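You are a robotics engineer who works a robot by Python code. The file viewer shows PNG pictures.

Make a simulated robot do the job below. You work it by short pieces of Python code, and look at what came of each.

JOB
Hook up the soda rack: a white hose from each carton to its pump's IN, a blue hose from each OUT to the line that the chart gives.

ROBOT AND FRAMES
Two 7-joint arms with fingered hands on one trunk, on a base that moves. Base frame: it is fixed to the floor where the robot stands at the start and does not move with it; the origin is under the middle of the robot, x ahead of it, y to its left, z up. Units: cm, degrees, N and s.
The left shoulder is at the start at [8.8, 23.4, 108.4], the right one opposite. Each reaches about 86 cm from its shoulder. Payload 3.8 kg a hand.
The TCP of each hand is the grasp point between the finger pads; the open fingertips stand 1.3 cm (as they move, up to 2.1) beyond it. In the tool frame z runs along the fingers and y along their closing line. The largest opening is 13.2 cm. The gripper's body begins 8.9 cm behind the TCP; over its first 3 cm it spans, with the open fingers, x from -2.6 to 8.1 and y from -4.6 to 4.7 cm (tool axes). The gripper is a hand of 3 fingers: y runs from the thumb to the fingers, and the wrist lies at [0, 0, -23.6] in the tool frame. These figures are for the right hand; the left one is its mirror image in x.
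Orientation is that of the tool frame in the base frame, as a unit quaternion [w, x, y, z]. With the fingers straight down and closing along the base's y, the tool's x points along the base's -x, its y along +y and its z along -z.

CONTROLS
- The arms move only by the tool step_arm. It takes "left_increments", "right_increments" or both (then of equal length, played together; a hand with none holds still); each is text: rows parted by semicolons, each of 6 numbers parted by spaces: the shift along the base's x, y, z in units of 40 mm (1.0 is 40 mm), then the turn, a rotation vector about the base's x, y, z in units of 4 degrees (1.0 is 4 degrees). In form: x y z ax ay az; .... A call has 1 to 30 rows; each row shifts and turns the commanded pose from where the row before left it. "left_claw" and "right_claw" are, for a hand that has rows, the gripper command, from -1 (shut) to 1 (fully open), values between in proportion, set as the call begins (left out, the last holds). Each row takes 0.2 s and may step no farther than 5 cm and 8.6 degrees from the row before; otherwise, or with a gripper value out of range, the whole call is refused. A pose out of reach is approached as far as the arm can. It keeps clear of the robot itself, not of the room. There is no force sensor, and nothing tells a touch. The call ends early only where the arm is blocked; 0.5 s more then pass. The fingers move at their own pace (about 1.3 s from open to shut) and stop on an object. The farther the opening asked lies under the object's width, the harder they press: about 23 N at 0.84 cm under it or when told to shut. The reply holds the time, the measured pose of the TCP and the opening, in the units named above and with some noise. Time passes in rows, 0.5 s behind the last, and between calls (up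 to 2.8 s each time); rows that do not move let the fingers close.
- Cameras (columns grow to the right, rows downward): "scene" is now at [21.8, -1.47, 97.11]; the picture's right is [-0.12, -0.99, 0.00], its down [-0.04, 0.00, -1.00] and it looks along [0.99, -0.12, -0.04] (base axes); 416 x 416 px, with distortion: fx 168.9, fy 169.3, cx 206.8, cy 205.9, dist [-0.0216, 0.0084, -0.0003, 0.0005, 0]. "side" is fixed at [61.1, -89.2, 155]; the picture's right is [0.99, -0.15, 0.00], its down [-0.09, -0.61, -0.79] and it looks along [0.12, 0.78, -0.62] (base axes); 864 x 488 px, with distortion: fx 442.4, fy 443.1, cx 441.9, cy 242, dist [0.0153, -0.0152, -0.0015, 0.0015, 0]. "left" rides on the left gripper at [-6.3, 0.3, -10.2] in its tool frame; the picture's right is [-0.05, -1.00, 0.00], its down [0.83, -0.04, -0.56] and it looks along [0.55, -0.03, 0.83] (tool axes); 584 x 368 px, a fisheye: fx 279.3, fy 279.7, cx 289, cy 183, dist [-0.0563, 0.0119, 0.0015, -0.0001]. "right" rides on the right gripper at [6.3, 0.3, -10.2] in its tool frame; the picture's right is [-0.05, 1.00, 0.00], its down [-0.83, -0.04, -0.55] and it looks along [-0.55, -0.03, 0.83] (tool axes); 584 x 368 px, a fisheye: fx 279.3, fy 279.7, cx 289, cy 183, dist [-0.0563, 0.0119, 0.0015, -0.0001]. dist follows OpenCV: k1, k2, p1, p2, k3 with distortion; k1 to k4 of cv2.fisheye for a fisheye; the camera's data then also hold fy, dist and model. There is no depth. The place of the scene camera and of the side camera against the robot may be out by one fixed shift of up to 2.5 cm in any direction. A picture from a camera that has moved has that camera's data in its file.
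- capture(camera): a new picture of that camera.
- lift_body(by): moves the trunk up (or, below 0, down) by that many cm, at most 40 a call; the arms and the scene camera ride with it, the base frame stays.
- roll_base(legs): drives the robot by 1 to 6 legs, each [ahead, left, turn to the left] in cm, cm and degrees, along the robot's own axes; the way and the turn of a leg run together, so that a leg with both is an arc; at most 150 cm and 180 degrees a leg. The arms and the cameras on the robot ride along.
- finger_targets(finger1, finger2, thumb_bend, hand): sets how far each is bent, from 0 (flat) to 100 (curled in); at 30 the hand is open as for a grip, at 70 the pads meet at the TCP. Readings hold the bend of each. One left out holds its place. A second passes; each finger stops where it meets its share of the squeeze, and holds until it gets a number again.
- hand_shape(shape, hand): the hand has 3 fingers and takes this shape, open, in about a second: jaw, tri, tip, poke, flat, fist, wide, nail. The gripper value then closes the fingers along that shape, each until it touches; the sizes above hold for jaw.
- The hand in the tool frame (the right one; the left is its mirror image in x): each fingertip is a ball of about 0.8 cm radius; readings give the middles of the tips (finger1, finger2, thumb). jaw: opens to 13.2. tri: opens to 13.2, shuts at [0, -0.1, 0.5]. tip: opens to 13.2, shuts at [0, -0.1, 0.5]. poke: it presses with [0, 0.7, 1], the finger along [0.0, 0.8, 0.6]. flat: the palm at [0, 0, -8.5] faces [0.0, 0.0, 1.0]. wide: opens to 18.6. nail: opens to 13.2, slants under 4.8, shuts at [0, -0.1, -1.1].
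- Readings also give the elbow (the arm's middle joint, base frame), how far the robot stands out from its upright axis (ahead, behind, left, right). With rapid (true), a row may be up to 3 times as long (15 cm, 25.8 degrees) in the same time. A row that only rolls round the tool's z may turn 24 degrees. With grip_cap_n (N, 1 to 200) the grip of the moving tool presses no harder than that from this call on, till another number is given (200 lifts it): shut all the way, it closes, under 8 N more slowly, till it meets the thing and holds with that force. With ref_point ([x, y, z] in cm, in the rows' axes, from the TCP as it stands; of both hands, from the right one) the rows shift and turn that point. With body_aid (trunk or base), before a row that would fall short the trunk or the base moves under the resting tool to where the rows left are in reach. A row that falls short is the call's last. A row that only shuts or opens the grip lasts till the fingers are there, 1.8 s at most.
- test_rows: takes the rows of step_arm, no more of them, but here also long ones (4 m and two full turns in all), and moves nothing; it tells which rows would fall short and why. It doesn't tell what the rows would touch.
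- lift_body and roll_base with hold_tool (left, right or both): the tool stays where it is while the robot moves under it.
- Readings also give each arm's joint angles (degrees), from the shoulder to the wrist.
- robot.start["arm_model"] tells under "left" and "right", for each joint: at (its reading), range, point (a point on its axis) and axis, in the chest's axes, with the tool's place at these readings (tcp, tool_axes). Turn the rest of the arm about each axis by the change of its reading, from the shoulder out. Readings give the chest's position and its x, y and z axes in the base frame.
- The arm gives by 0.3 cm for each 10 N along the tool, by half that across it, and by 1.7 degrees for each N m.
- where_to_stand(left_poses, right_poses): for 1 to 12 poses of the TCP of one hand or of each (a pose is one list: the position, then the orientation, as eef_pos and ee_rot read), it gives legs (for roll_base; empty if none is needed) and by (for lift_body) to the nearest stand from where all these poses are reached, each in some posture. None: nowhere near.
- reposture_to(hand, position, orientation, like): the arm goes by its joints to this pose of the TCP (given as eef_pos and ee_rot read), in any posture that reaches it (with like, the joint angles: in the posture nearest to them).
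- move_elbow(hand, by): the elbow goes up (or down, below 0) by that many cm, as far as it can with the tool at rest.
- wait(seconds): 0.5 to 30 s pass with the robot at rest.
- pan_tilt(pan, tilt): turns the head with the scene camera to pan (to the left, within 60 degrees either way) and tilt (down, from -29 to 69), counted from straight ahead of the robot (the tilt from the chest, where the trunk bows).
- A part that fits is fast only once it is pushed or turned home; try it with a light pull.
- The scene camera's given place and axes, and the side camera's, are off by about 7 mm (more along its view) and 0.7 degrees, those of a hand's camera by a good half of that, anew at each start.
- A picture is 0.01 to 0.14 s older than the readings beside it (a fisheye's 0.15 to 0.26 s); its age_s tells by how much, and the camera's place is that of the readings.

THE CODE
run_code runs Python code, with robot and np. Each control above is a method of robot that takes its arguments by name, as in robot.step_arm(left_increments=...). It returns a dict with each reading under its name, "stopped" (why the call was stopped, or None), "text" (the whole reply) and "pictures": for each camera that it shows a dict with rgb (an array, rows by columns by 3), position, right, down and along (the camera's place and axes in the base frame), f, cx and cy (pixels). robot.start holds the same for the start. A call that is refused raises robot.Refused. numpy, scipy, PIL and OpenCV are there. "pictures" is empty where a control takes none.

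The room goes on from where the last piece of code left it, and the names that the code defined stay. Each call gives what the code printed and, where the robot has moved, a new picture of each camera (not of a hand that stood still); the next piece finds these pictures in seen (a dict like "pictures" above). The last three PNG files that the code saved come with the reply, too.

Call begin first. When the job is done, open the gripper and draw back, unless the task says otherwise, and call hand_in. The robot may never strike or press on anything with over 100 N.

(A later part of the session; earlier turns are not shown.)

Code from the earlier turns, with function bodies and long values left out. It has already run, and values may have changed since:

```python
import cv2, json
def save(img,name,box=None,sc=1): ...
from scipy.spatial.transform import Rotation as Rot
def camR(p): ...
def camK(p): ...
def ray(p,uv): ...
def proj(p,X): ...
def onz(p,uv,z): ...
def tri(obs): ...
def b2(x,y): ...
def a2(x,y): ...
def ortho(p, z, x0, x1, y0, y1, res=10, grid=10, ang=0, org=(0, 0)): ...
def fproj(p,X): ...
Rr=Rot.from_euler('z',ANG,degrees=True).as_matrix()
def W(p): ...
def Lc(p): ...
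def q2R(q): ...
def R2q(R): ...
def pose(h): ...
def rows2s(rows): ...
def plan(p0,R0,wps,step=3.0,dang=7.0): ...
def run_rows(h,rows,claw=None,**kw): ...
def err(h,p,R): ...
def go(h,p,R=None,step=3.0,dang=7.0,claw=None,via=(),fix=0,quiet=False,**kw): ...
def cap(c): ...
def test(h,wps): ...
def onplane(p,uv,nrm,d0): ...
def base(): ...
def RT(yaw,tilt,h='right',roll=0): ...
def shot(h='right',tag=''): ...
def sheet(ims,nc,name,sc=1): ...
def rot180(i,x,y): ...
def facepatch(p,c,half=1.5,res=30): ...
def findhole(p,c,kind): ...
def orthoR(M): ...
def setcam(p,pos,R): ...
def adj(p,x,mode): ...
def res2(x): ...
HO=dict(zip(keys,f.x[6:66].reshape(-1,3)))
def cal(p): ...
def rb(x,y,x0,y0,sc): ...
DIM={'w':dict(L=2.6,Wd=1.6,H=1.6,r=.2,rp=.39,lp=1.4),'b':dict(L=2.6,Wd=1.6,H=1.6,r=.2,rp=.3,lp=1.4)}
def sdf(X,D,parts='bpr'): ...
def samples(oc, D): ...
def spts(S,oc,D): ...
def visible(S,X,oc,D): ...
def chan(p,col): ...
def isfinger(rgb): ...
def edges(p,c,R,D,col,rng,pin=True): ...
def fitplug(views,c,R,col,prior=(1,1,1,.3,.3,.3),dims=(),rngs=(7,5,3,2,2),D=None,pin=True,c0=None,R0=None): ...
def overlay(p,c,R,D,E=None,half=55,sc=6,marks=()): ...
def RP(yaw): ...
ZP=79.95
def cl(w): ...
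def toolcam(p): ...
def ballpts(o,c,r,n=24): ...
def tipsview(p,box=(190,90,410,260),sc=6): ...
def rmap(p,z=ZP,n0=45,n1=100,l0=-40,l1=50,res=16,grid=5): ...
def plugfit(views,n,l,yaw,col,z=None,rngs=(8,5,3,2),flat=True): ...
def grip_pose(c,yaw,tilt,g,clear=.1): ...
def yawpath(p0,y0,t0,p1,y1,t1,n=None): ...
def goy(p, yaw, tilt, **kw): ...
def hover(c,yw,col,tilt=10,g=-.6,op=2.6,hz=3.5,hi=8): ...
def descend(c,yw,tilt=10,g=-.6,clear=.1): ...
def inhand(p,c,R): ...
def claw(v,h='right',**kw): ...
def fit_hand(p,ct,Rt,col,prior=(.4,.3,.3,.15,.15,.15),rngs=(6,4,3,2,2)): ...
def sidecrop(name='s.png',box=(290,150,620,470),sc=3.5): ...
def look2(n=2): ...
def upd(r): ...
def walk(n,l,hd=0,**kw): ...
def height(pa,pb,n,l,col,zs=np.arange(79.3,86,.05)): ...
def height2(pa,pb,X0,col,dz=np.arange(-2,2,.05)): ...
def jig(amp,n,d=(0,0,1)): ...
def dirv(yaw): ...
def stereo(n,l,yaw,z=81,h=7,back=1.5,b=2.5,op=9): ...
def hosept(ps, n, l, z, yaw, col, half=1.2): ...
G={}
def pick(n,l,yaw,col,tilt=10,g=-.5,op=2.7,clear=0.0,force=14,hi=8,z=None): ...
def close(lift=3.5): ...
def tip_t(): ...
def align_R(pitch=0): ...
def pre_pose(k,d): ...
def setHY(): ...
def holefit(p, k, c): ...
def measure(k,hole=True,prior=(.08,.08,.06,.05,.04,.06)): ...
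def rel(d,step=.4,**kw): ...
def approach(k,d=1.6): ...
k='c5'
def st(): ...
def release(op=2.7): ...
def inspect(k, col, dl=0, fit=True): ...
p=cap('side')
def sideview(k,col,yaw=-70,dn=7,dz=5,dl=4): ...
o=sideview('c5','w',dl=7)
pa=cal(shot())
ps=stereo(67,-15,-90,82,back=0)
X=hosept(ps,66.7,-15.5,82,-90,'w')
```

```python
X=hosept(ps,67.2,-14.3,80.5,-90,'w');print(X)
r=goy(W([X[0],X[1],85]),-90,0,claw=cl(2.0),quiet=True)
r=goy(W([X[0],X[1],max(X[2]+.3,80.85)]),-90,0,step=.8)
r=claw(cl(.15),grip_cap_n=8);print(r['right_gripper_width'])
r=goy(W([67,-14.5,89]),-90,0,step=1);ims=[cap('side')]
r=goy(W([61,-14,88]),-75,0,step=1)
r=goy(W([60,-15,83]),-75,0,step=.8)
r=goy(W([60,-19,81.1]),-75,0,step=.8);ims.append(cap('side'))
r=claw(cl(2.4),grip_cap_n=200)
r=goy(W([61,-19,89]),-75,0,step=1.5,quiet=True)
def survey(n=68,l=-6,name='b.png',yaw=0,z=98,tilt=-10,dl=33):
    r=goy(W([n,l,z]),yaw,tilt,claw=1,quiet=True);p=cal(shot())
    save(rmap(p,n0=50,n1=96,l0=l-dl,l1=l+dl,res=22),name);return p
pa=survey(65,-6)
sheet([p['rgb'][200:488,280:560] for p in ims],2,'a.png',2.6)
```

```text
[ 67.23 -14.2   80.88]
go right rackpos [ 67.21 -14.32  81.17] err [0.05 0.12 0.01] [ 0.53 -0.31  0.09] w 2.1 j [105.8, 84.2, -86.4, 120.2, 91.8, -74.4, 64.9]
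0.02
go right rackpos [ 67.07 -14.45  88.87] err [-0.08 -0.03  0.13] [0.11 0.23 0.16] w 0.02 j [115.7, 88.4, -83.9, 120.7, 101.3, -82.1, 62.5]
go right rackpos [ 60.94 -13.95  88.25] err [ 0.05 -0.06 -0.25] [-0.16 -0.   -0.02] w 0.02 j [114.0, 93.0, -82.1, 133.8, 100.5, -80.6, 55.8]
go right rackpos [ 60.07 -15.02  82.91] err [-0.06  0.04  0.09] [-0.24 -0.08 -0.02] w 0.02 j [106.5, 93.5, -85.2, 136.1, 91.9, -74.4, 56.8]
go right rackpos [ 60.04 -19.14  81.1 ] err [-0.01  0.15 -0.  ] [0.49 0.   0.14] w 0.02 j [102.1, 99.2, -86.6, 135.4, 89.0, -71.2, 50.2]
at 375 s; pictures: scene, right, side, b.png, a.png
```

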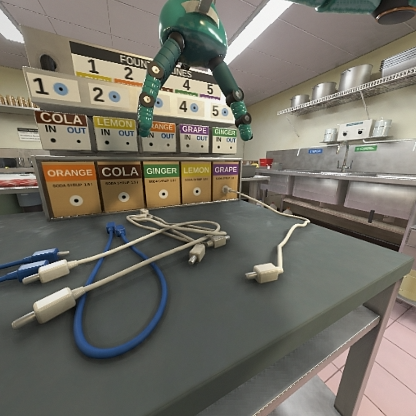

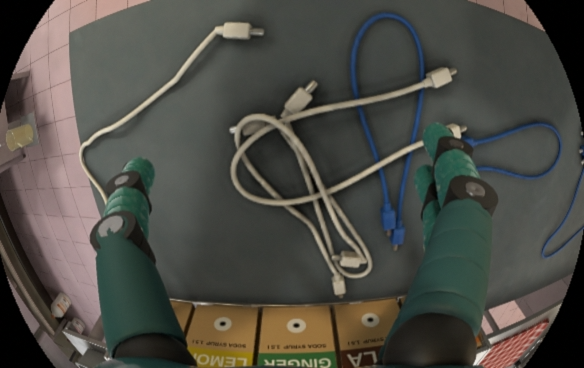

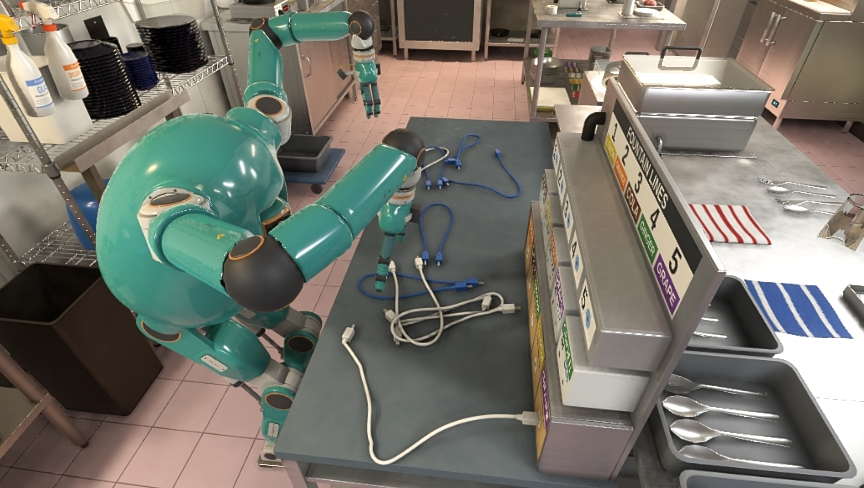

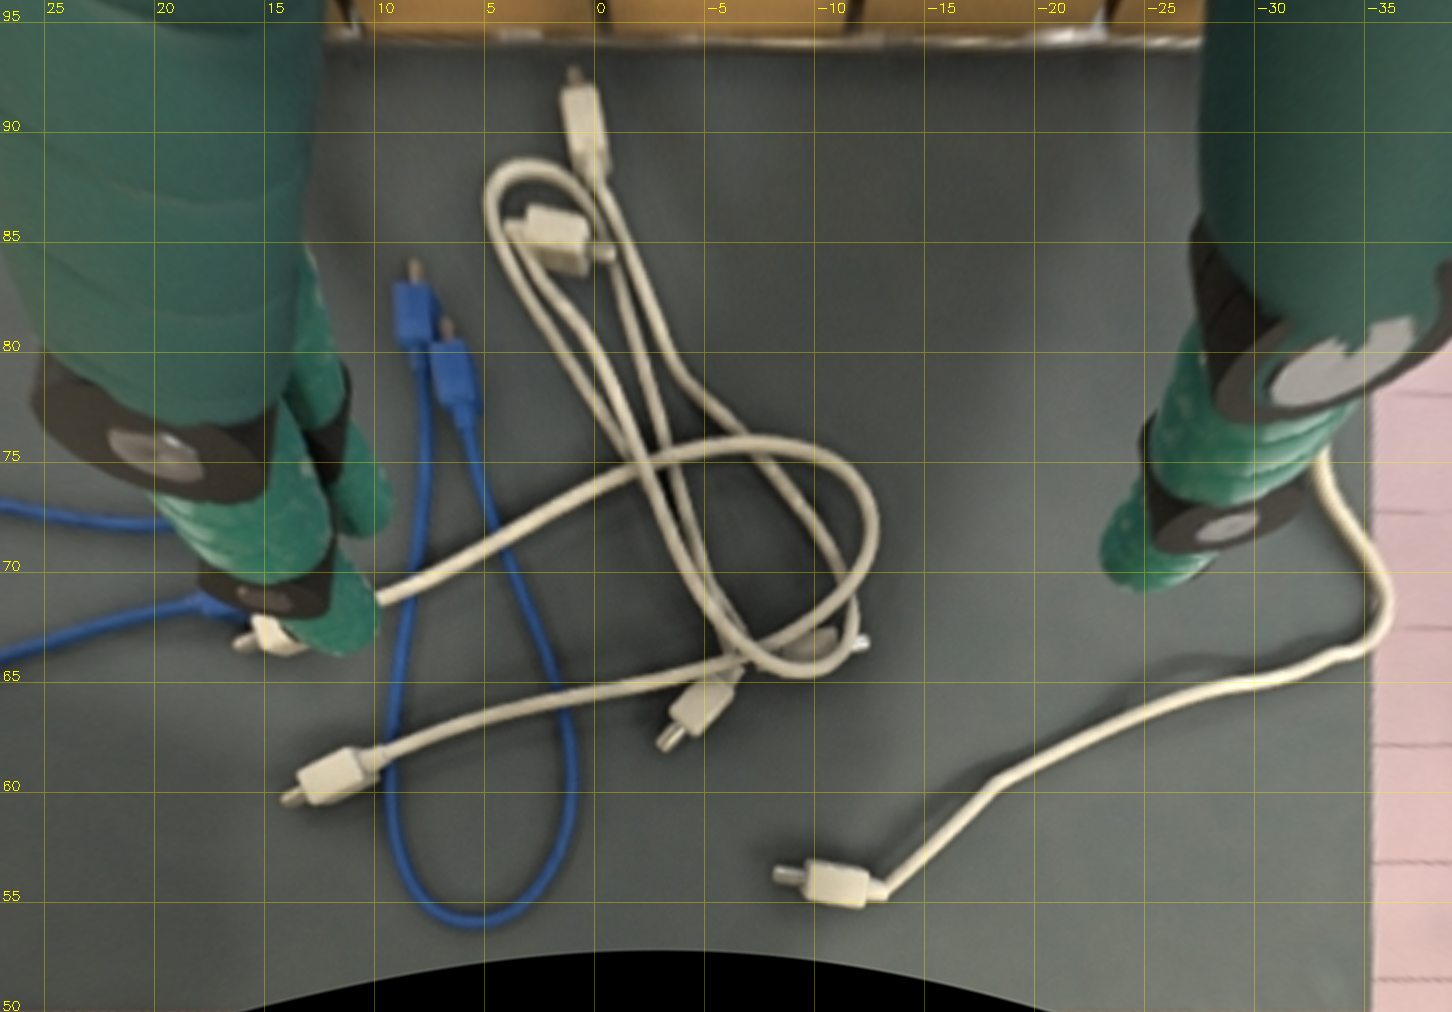

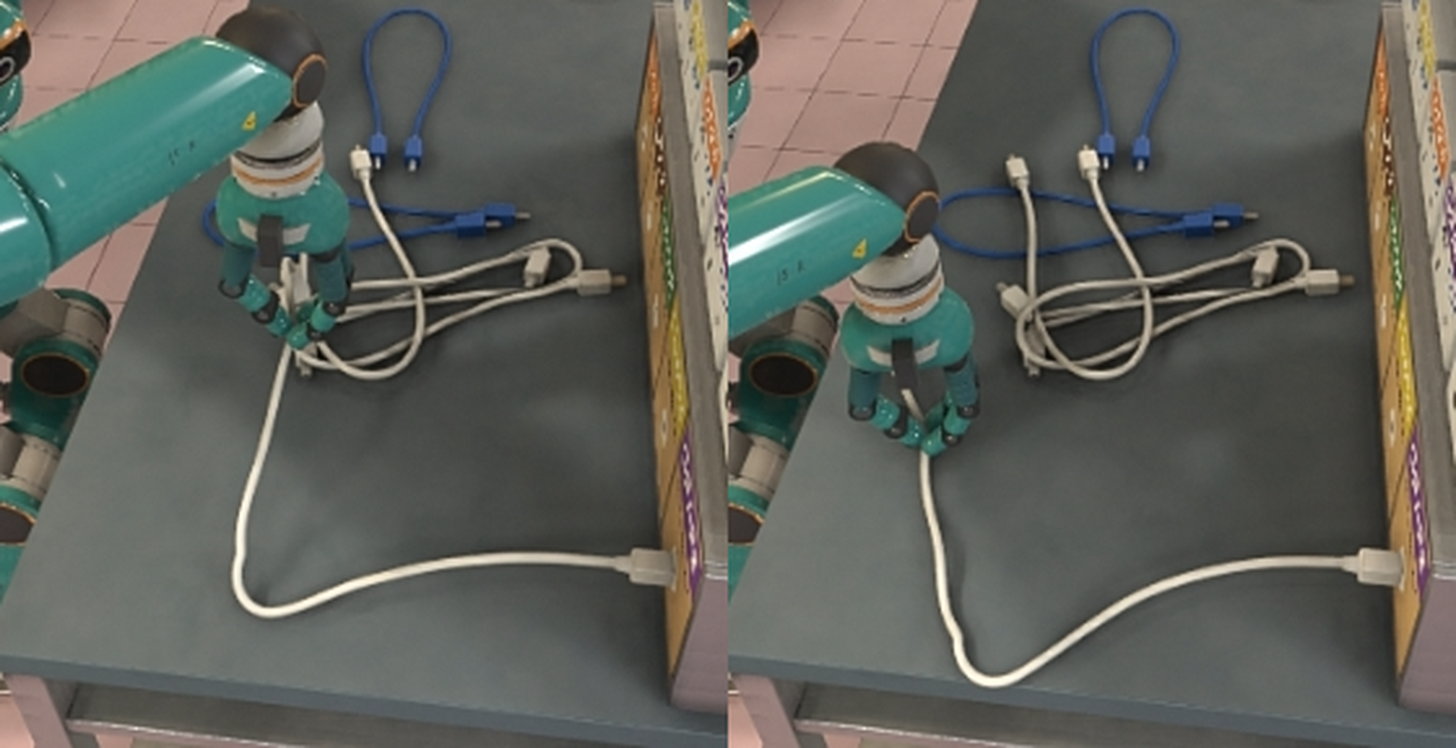

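```python
def grab(n,l,yaw,col,rev=False,op=2.7,g=0.,force=14,tilt=0,z=None,hi=8):
    # plain centred grip for moving a hose about; rev: hand turned end for end
    hy=yaw-180 if rev and yaw>0 else yaw+180 if rev else yaw
    c=W([n,l,ZP if z is None else z]);gp,gR=grip_pose(c,hy,tilt,0)
    goy(gp+[0,0,hi],hy,tilt,claw=cl(op),quiet=True)
    goy(gp+[0,0,4]-1.5*W(dirv(hy)),hy,tilt,step=2,quiet=True)
    p=cal(shot());c,Rp,y2,ov=plugfit([p],n,l,yaw,col,z=c[2]);hy+=((y2-yaw+180)%360-180)
    descend(c,hy,tilt,g*(-1 if rev else 1),.15)
    r=claw(-1,grip_cap_n=force);p=shot();print('w',p['w']);sheet([cv2.resize(ov[0],(700,700)),cv2.resize(tipsview(p),(900,700))][1:],1,'g.png')
    return hy
r=goy(W([62,0,95]),-30,0,quiet=True)
r=walk(20.5,34,5)
upd(robot.pan_tilt(pan=-30,tilt=20))
hy=grab(60.4,11.8,110,'w',rev=True,g=.1)
ims=[]
r=goy(W([61,22,86]),-80,0,step=1.2);ims.append(cap('side'))
r=goy(W([61,38,86]),-85,0,step=1.2);ims.append(cap('side'))
sheet([p['rgb'][150:400,300:560] for p in ims],2,'a.png',3)
```

```text
base (array([21.05, 33.31]), 5.299999999999999) hand [62.24 25.4  94.76]
plug [60.82 11.55 79.96] [115.75  -0.04  -1.21] n 44 rms 0.25
go right rackpos [60.73 11.87 80.52] err [-0.1  -0.25  0.11] [-0.38 -0.28  0.18] w 2.58 j [107.5, 89.1, -90.3, 134.3, 88.5, -71.5, 48.8]
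w 1.22
go right rackpos [60.99 21.84 86.11] err [ 0.05  0.15 -0.11] [ 0.38 -0.58 -0.4 ] w 1.22 j [117.3, 71.6, -85.0, 129.9, 97.1, -79.4, 78.2]
go right rackpos [61.02 38.14 85.83] err [-0.05 -0.13  0.17] [-0.05  0.41  0.28] w 1.22 j [122.8, 41.5, -85.3, 110.9, 97.5, -79.3, 95.5]
at 396 s; pictures: scene, right, left, side, g.png, a.png
```

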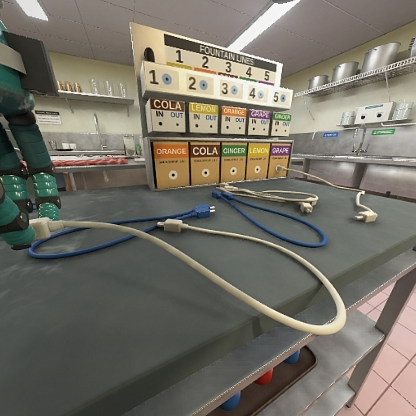

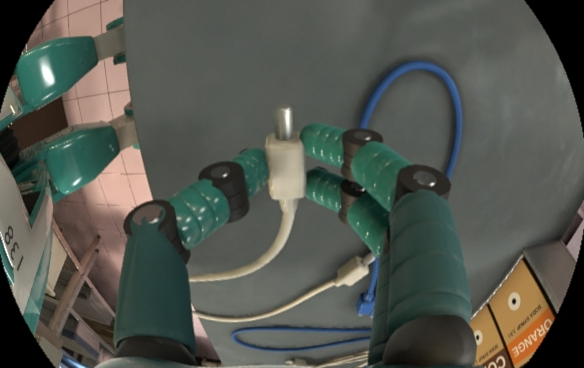

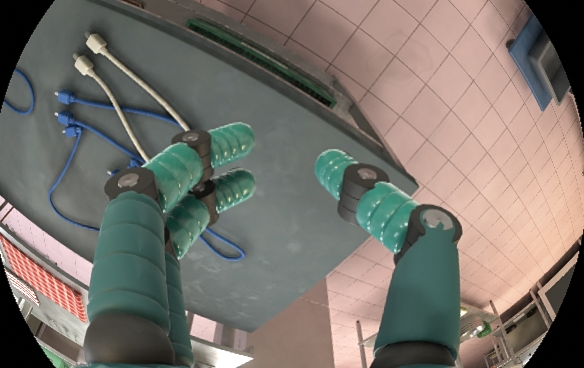

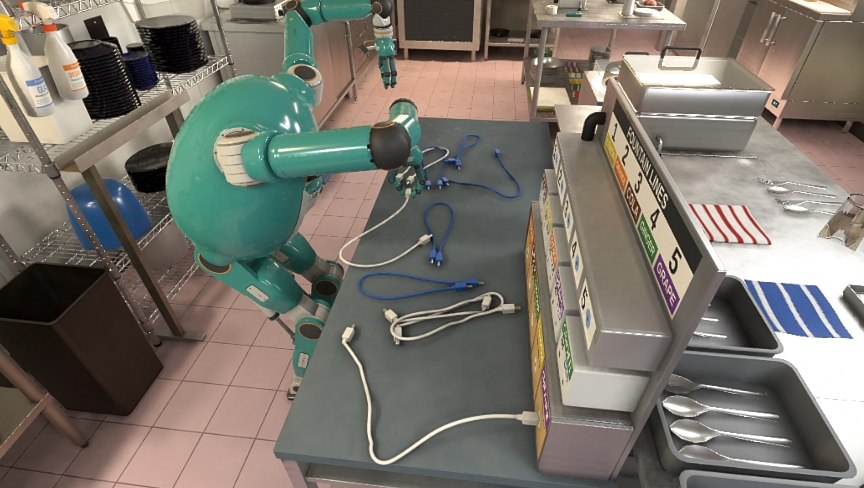

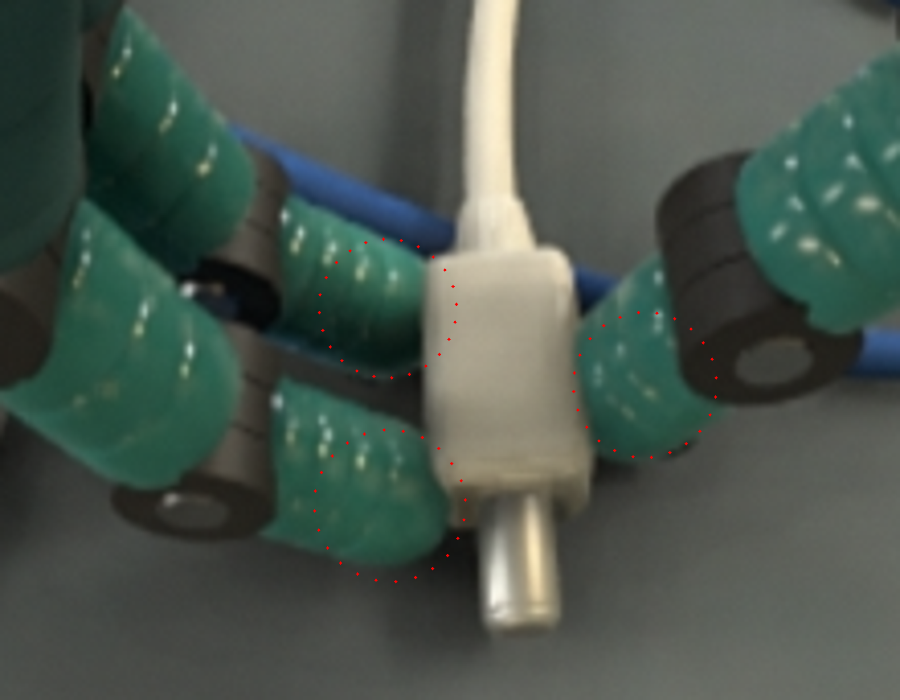

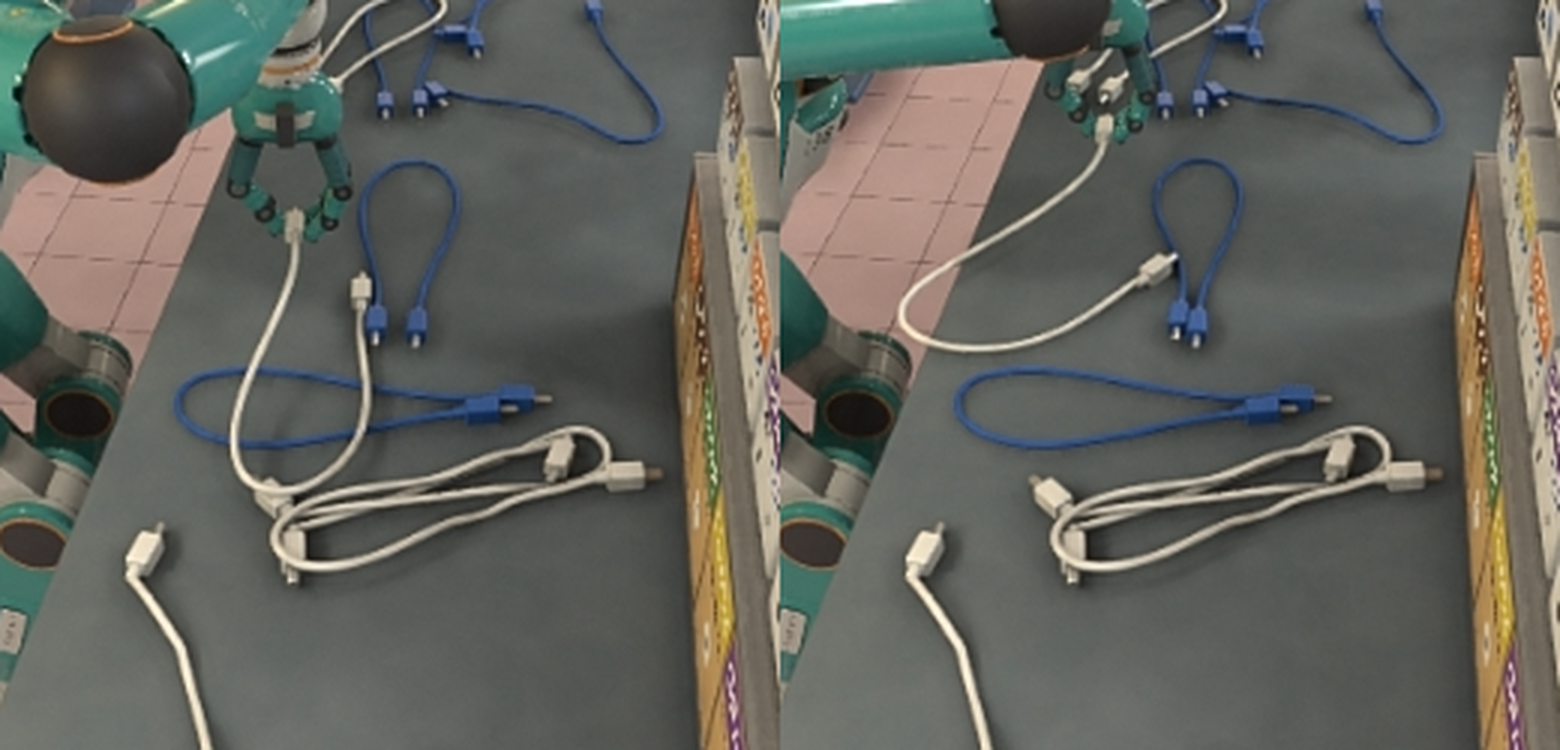

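```python
r=goy(W([72,40,88]),-110,0,step=1.2)
r=goy(W([82,38,86]),-130,0,step=1.2);ims=[cap('side')]
r=goy(W([83,38,80.75]),-130,0,step=1)
r=claw(cl(3),grip_cap_n=200)
r=goy(W([81,37,90]),-130,0,step=1.5,quiet=True)
pa=survey(68,20)
```

```text
go right rackpos [71.72 39.92 87.95] err [0.29 0.01 0.05] [ 0.1   0.05 -0.14] w 1.19 j [124.0, 37.0, -85.1, 85.0, 101.7, -83.6, 98.8]
go right rackpos [82.08 37.86 86.11] err [-0.04  0.16 -0.11] [-0.22 -0.07  0.13] w 1.19 j [121.2, 30.6, -86.4, 56.9, 101.7, -84.9, 97.0]
go right rackpos [82.99 38.1  80.94] err [-0.01 -0.1  -0.19] [-0.11 -0.03  0.02] w 1.19 j [116.8, 26.8, -88.6, 51.6, 100.3, -80.3, 94.3]
at 410 s; pictures: scene, right, side, b.png
```

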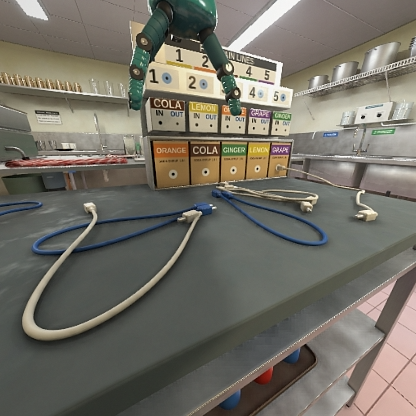

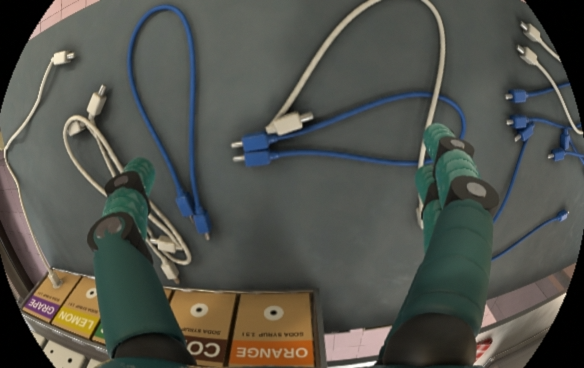

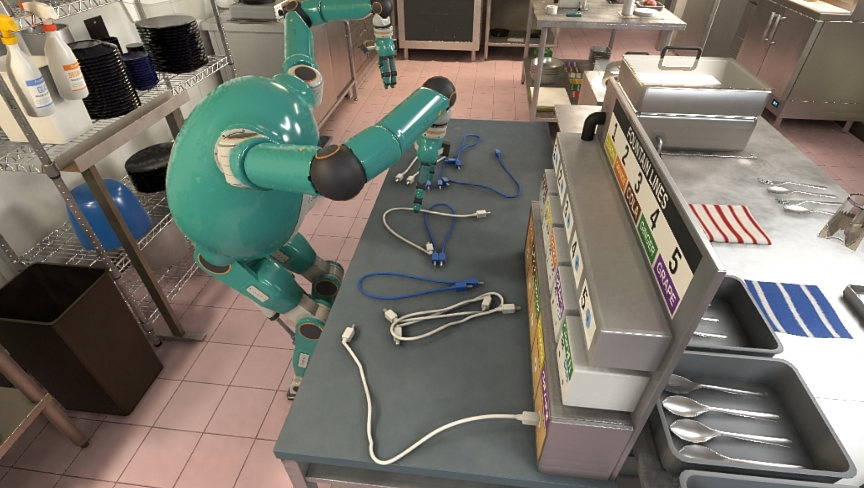

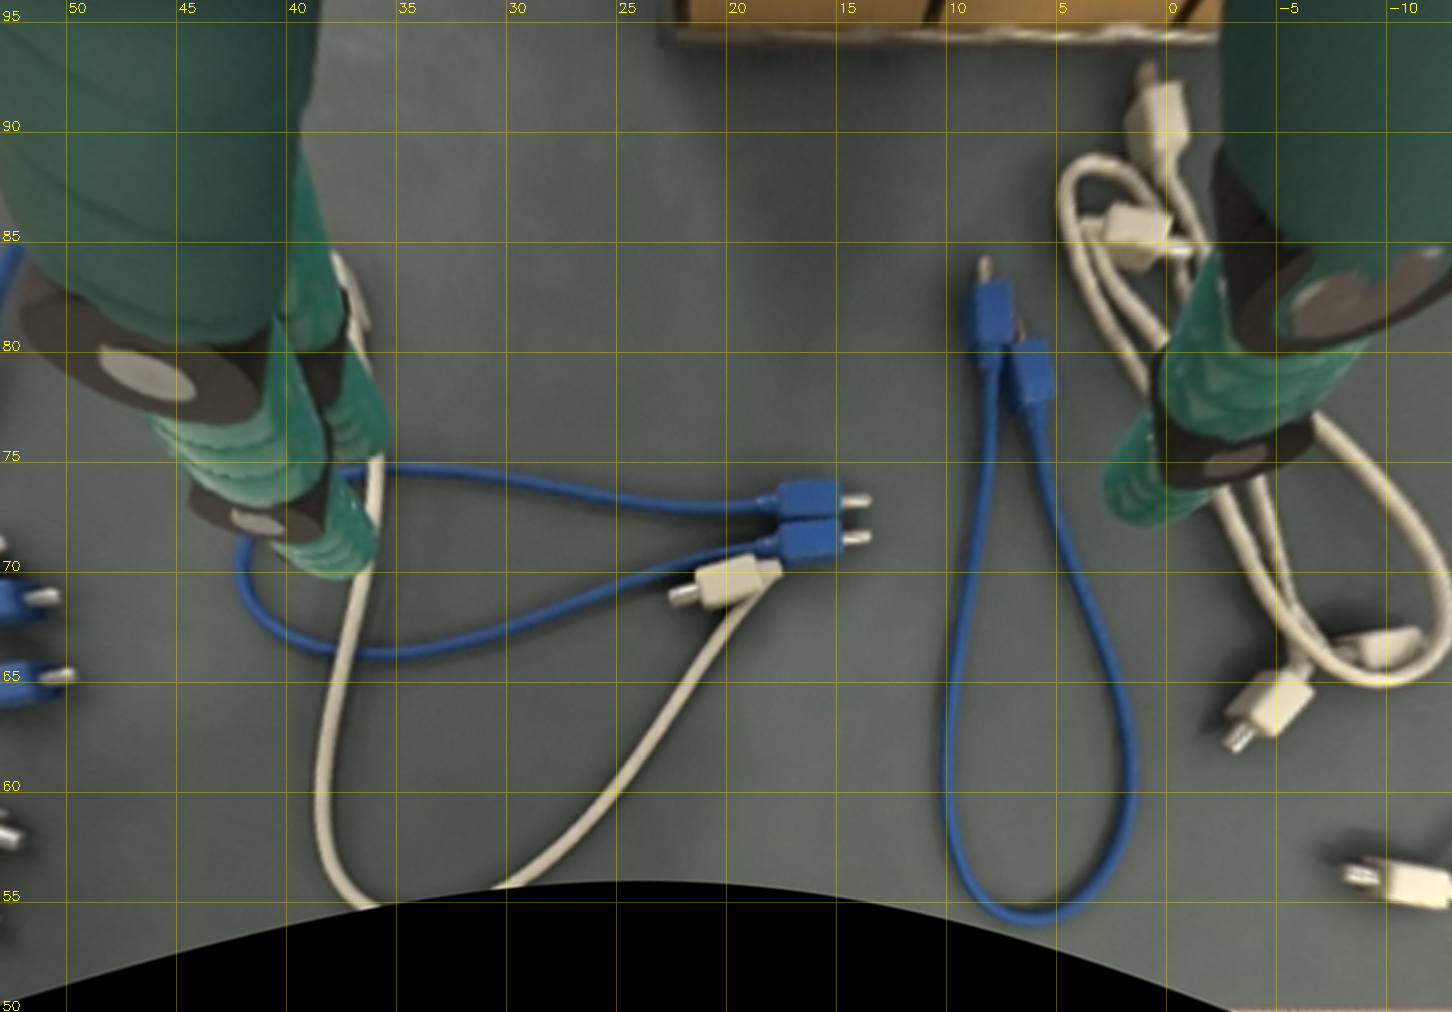

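```python
def descend(c,yw,tilt=10,g=-.6,clear=.1):
    gp,gR=grip_pose(c,yw,tilt,g,clear)
    goy(gp+[0,0,2.2],yw,tilt,step=1.5,fix=1,quiet=True)
    r=goy(gp+[0,0,.4],yw,tilt,step=.8,quiet=True)
    r=goy(gp,yw,tilt,step=.5,quiet=True)
    e,a=err('right',gp,gR)
    if np.linalg.norm(e)>.12: e[2]=np.clip(e[2],-.15,.3);run_rows('right',[np.r_[e/4,0,0,0]])
    print('down: err',Lc(err('right',gp,gR)[0]))
    return shot()
r=goy(W([66,18,98]),0,0,quiet=True)
r=walk(20.5,14,25)
upd(robot.pan_tilt(pan=-45,tilt=12))
r=goy(W([86,0,88]),5,10,claw=cl(8));p=cal(shot())
c,Rp,yw,ov=plugfit([p],90.6,.6,8,'w')
save(p['rgb'][::-1,::-1].copy(),'a.png',(170,100,420,368),4)
save(rmap(p,n0=78,n1=96,l0=-10,l1=10,res=40,grid=2),'b.png')
```

```text
base (array([19.82, 14.44]), 25.1) hand [67.97 15.18 98.05]
go right rackpos [86.18 -0.03 88.04] err [-0.16  0.08 -0.04] [-0.07 -0.09  0.2 ] w 8.09 j [102.5, 94.2, -75.5, 100.5, 92.9, -77.8, -38.2]
plug [90.05  0.59 79.95] [10.83  1.02  0.41] n 45 rms 0.16
at 418 s; pictures: scene, right, left, side, a.png, b.png
```

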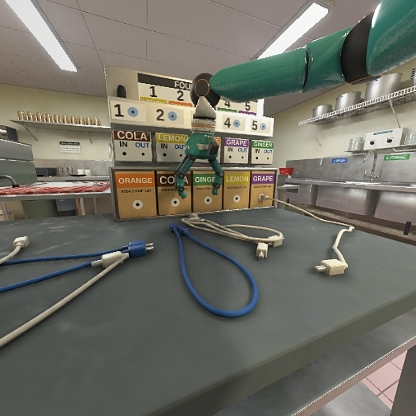

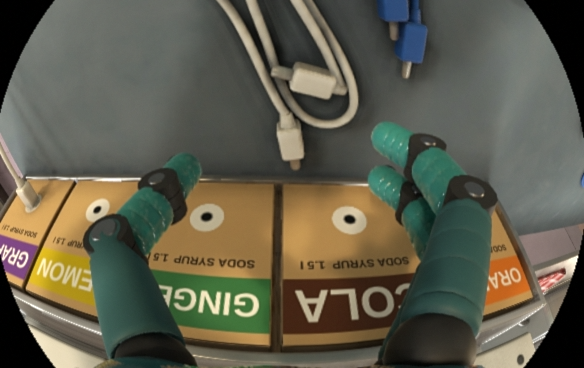

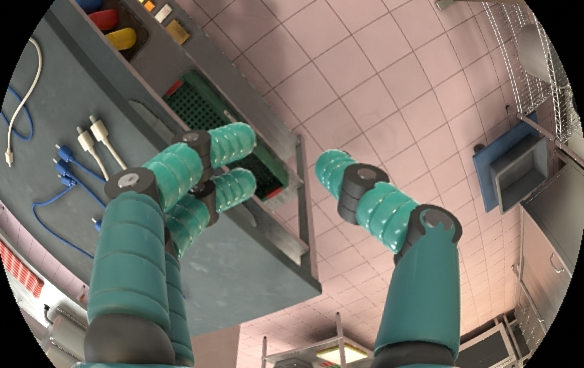

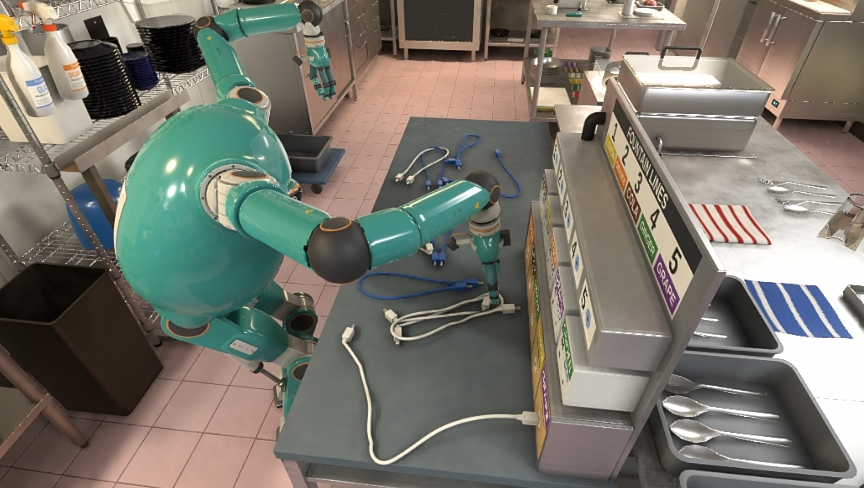

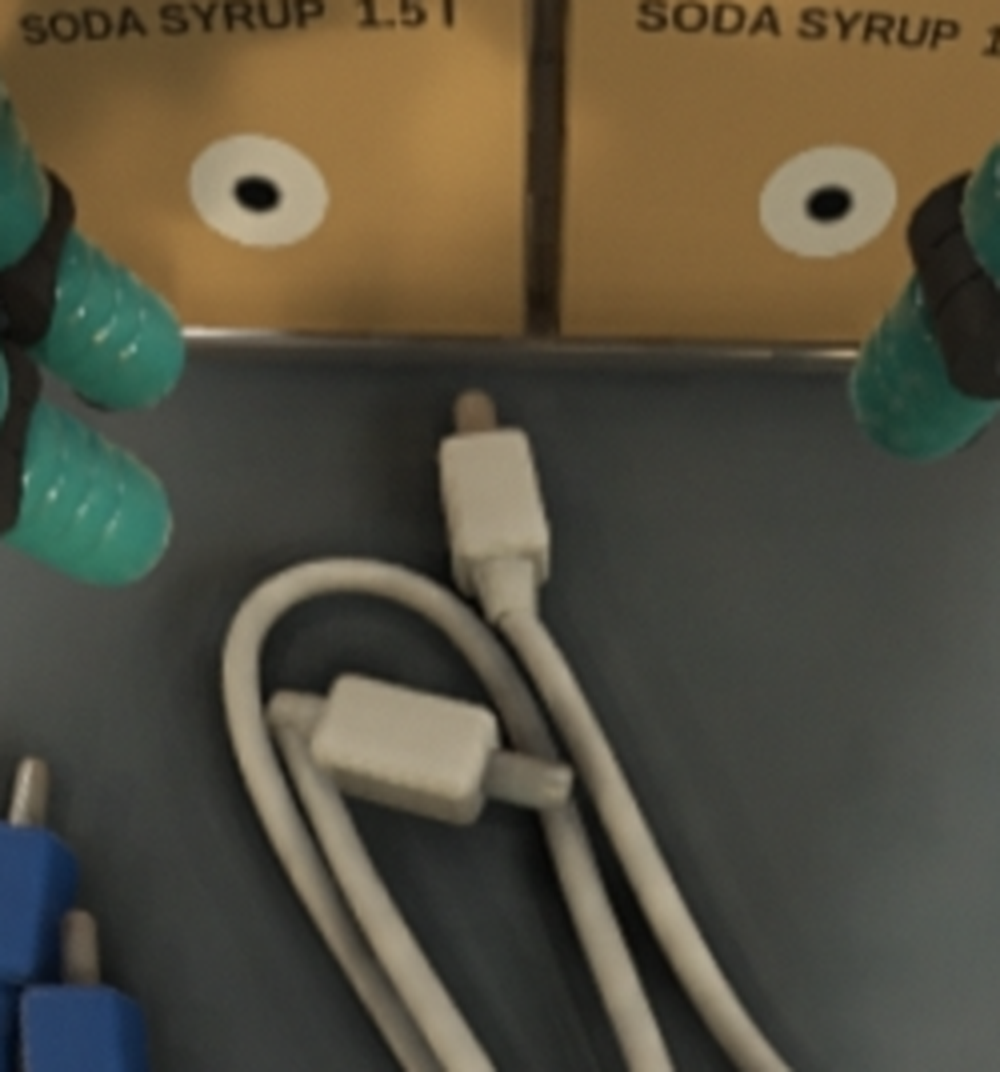

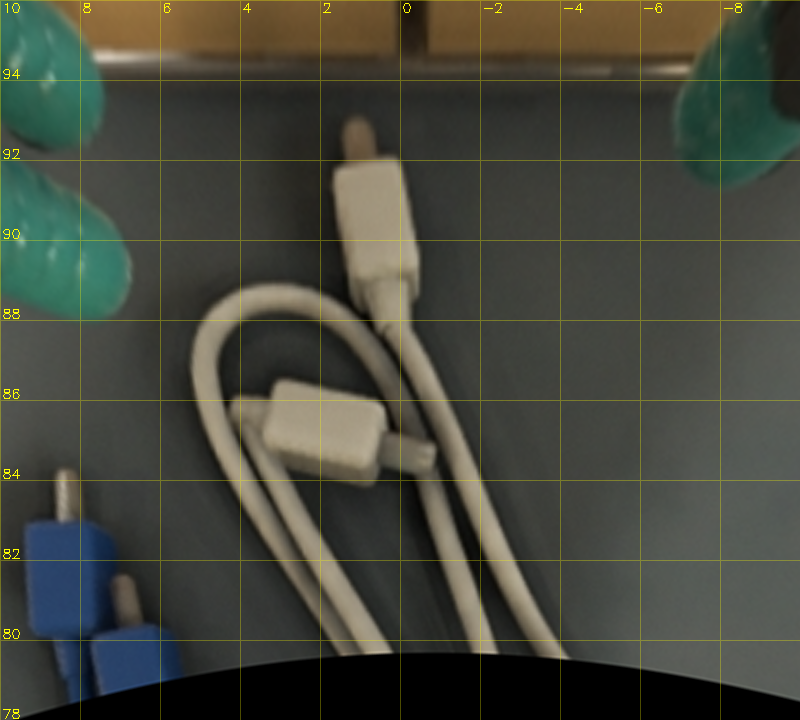

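```python
gp,gR=grip_pose(c,yw,16,1.7,.15);print(Lc(gp))
r=goy(gp+[0,0,4]-W([2,0,0]),yw,16,claw=cl(2.7),quiet=True)
r=goy(gp+[0,0,2.5],yw,16,step=1,fix=1,quiet=True)
r=goy(gp,yw,16,step=.7)
gp,gR=grip_pose(c,yw,12,-1.2,.1)
r=goy(gp,yw,12,step=.5)
gp,gR=grip_pose(c,yw,10,-.45,0)
r=goy(gp,yw,10,step=.5);p=shot()
ct,Rt=inhand(p,c,RP(yw));print('expected',ct)
ct,Rt,o0=fit_hand(p,ct,Rt,'w',prior=(.4,.3,.12,.05,.05,.15))
G.update(ct=ct,Rt=Rt,col='w',ov=[o0,o0],force=14)
save(tipsview(p),'a.png')
```

```text
[91.6   0.78 80.93]
go right rackpos [91.54  0.73 80.79] err [0.06 0.03 0.14] [ 0.29  0.09 -0.13] w 2.86 j [95.6, 87.4, -78.9, 91.8, 85.0, -63.4, -45.1]
go right rackpos [88.82  0.41 80.75] err [-0.08 -0.15  0.06] [-0.05  0.06 -0.07] w 2.86 j [95.2, 89.3, -78.4, 95.2, 88.0, -66.2, -44.9]
go right rackpos [89.54  0.45 80.67] err [-0.02 -0.06  0.  ] [-0.24 -0.12  0.13] w 2.86 j [95.6, 87.2, -78.1, 90.8, 90.5, -68.4, -47.9]
expected [-0.48  0.04  0.95]
in hand [-0.26 -0.01  0.86] ypr vs nominal [3.01 0.52 0.72] n 43 rms 0.17 sd [0.05 0.01 0.06 0.01 0.02 0.01] tip [-3.01  0.14  1.37]
at 425 s; pictures: scene, right, side, a.png
```

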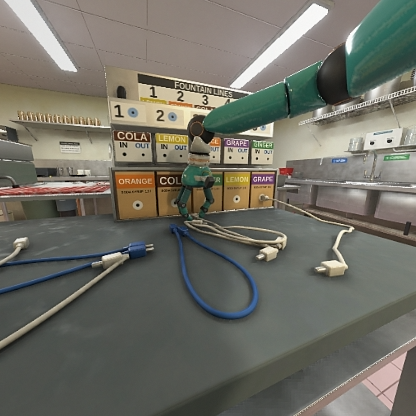

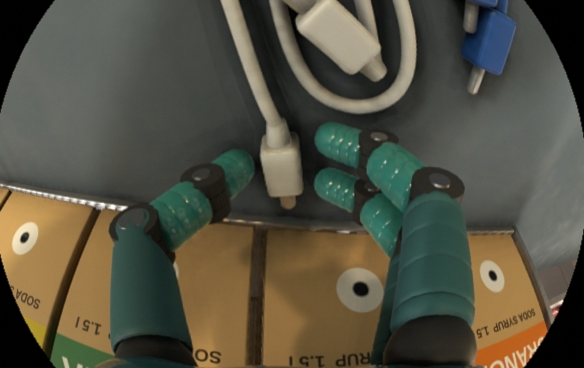

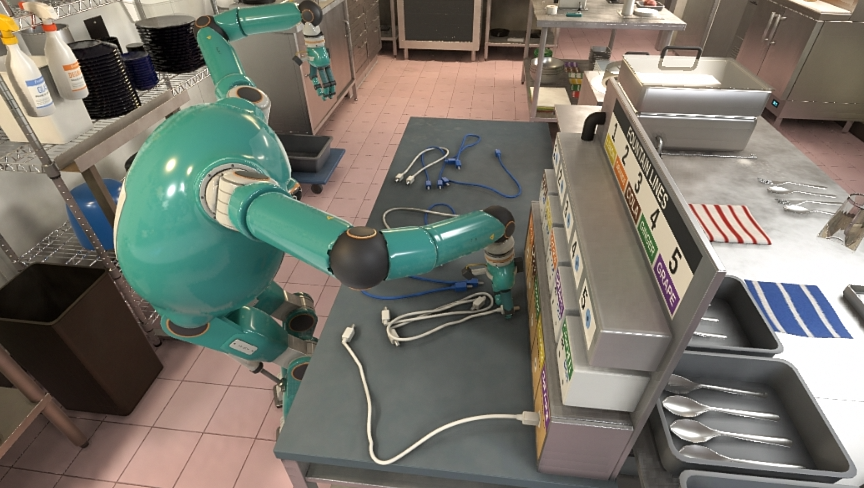

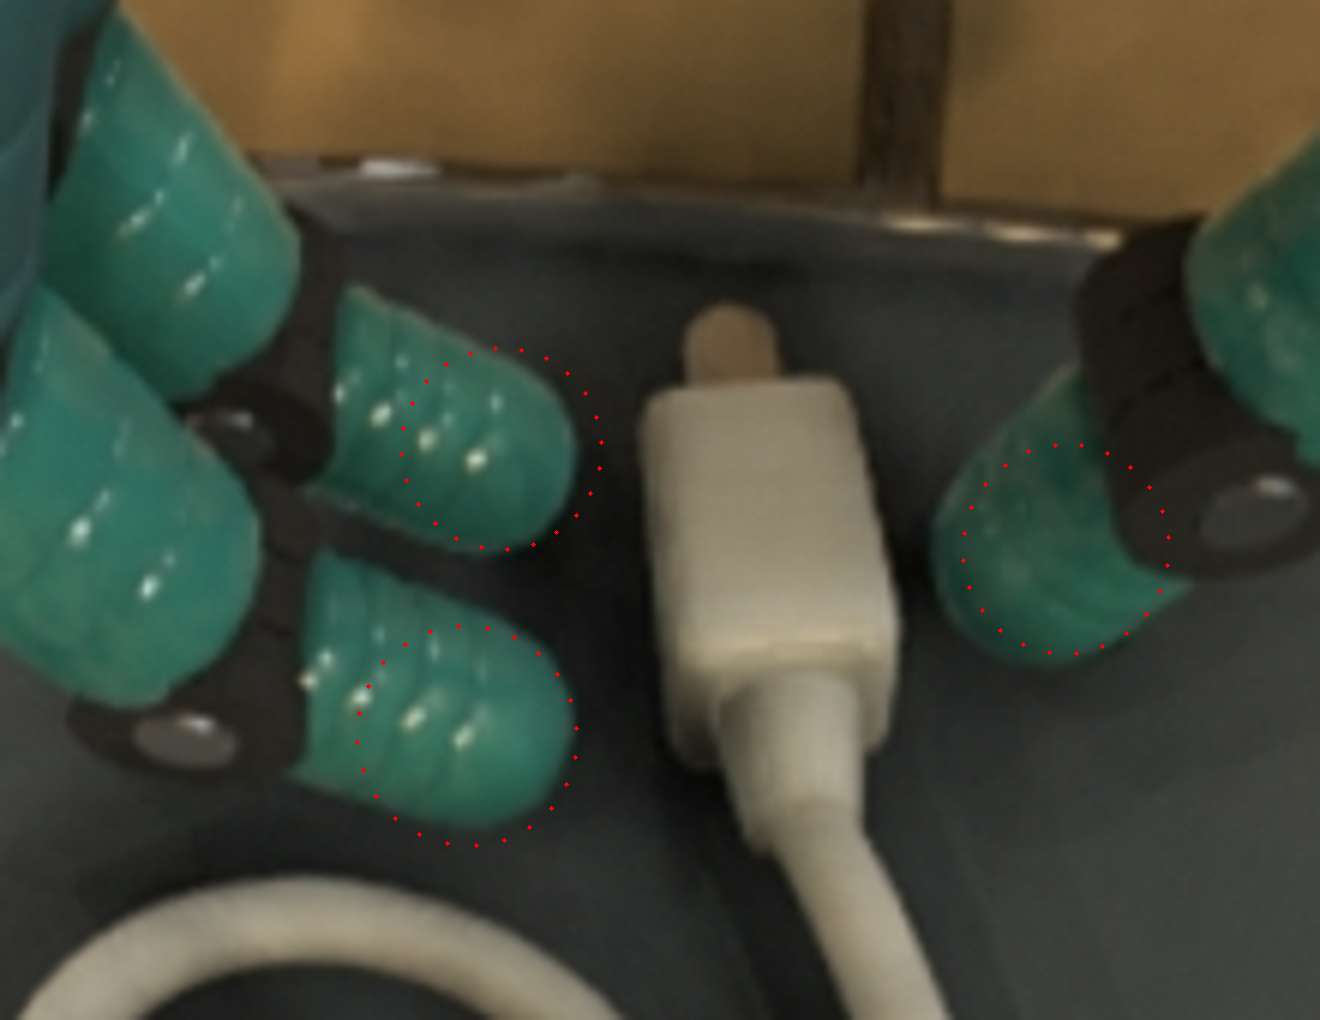

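```python
def trim(xw=-.48,yw_=.08):
    tp,tR=pose('right');d=tR@np.array([G['ct'][0]-xw,G['ct'][1]-yw_,0]);d[2]=0
    if np.linalg.norm(d)>.1:
        run_rows('right',[np.r_[d/4,0,0,0]]);p=shot()
        G['ct'],G['Rt'],o=fit_hand(p,G['ct']-tR.T@d,G['Rt'],G['col'],prior=(.15,.2,.05,.04,.03,.1));G['ov'][-1]=o
def lineup(k,d=1.6):
    p,R=pre_pose(k,5);r=go('right',p,R,step=2,quiet=True)
    p=shot();G['ct'],G['Rt'],o=fit_hand(p,G['ct'],G['Rt'],G['col'],prior=(.08,.08,.05,.06,.04,.08),rngs=(5,3,2,2))
    p,R=pre_pose(k,d);r=go('right',p,R,step=1.2);setHY()
    for i in range(3):
        e,ax=measure(k,prior=(.03,.03,.02,.02,.02,.02))
        if np.hypot(e[1],e[2])<.06 or i==2:break
        rel([(-1.4-e[0]),-e[1],-e[2]])
    G['e']=e;G['ims']=[o,G['im']];return e
trim();close(5)
k='c4';e=lineup(k)
sheet([cv2.resize(G['ims'][0],(800,800)),G['im']],2,'b.png')
```

```text
in hand [-0.53  0.1   0.9 ] ypr vs nominal [2.84 0.84 0.64] n 43 rms 0.15 sd [0.04 0.01 0.04 0.01 0.01 0.01] tip [-3.28  0.24  1.43]
w 1.44
in hand [-0.69  0.06  0.86] ypr vs nominal [-7.08 -0.58 -3.02] n 35 rms 0.23 sd [0.06 0.01 0.06 0.02 0.02 0.01] tip [-3.44 -0.29  1.31]
w 1.44
in hand [-0.72  0.05  0.89] ypr vs nominal [-7.48 -0.65 -3.05] n 32 rms 0.28 sd [0.05 0.01 0.05 0.02 0.02 0.01] tip [-3.46 -0.32  1.34]
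in hand [-0.73  0.05  0.9 ] ypr vs nominal [-7.3  -0.8  -2.76] n 34 rms 0.25 sd [0.04 0.01 0.04 0.02 0.02 0.01] tip [-3.47 -0.31  1.34]
go right rackpos [ 89.31 -17.18  84.58] err [ 0.04 -0.14  0.03] [-0.21 -0.11  0.05] w 1.44 j [87.6, 105.2, -75.6, 84.7, 103.5, -67.0, -70.9]
in hand [-0.73  0.07  0.9 ] ypr vs nominal [-5.98 -0.97 -2.38] n 26 rms 0.32 sd [0.02 0.01 0.02 0.01 0.01 0.01] tip [-3.48 -0.23  1.34]
hole seen off by [ 0.   -0.06 -0.09] r 0.46 rms 0.011 n 24
tip - hole [-1.74  0.17 -0.02] axis yaw 1.3 pitch 0.1 w 1.44
in hand [-0.73  0.07  0.9 ] ypr vs nominal [-5.69 -1.18 -2.15] n 26 rms 0.28 sd [0.02 0.01 0.02 0.01 0.01 0.01] tip [-3.48 -0.21  1.33]
hole seen off by [ 0.    0.03 -0.  ] r 0.46 rms 0.013 n 24
tip - hole [-1.45 -0.03  0.12] axis yaw 1.5 pitch 0.3 w 1.44
in hand [-0.73  0.07  0.91] ypr vs nominal [-5.65 -1.35 -2.18] n 24 rms 0.26 sd [0.02 0.01 0.02 0.01 0.01 0.01] tip [-3.48 -0.2   1.32]
hole seen off by [ 0.    0.05 -0.15] r 0.46 rms 0.010 n 24
tip - hole [-1.46 -0.02  0.02] axis yaw 1.5 pitch 0.4 w 1.44
at 436 s; pictures: scene, right, side, a.png, b.png
```

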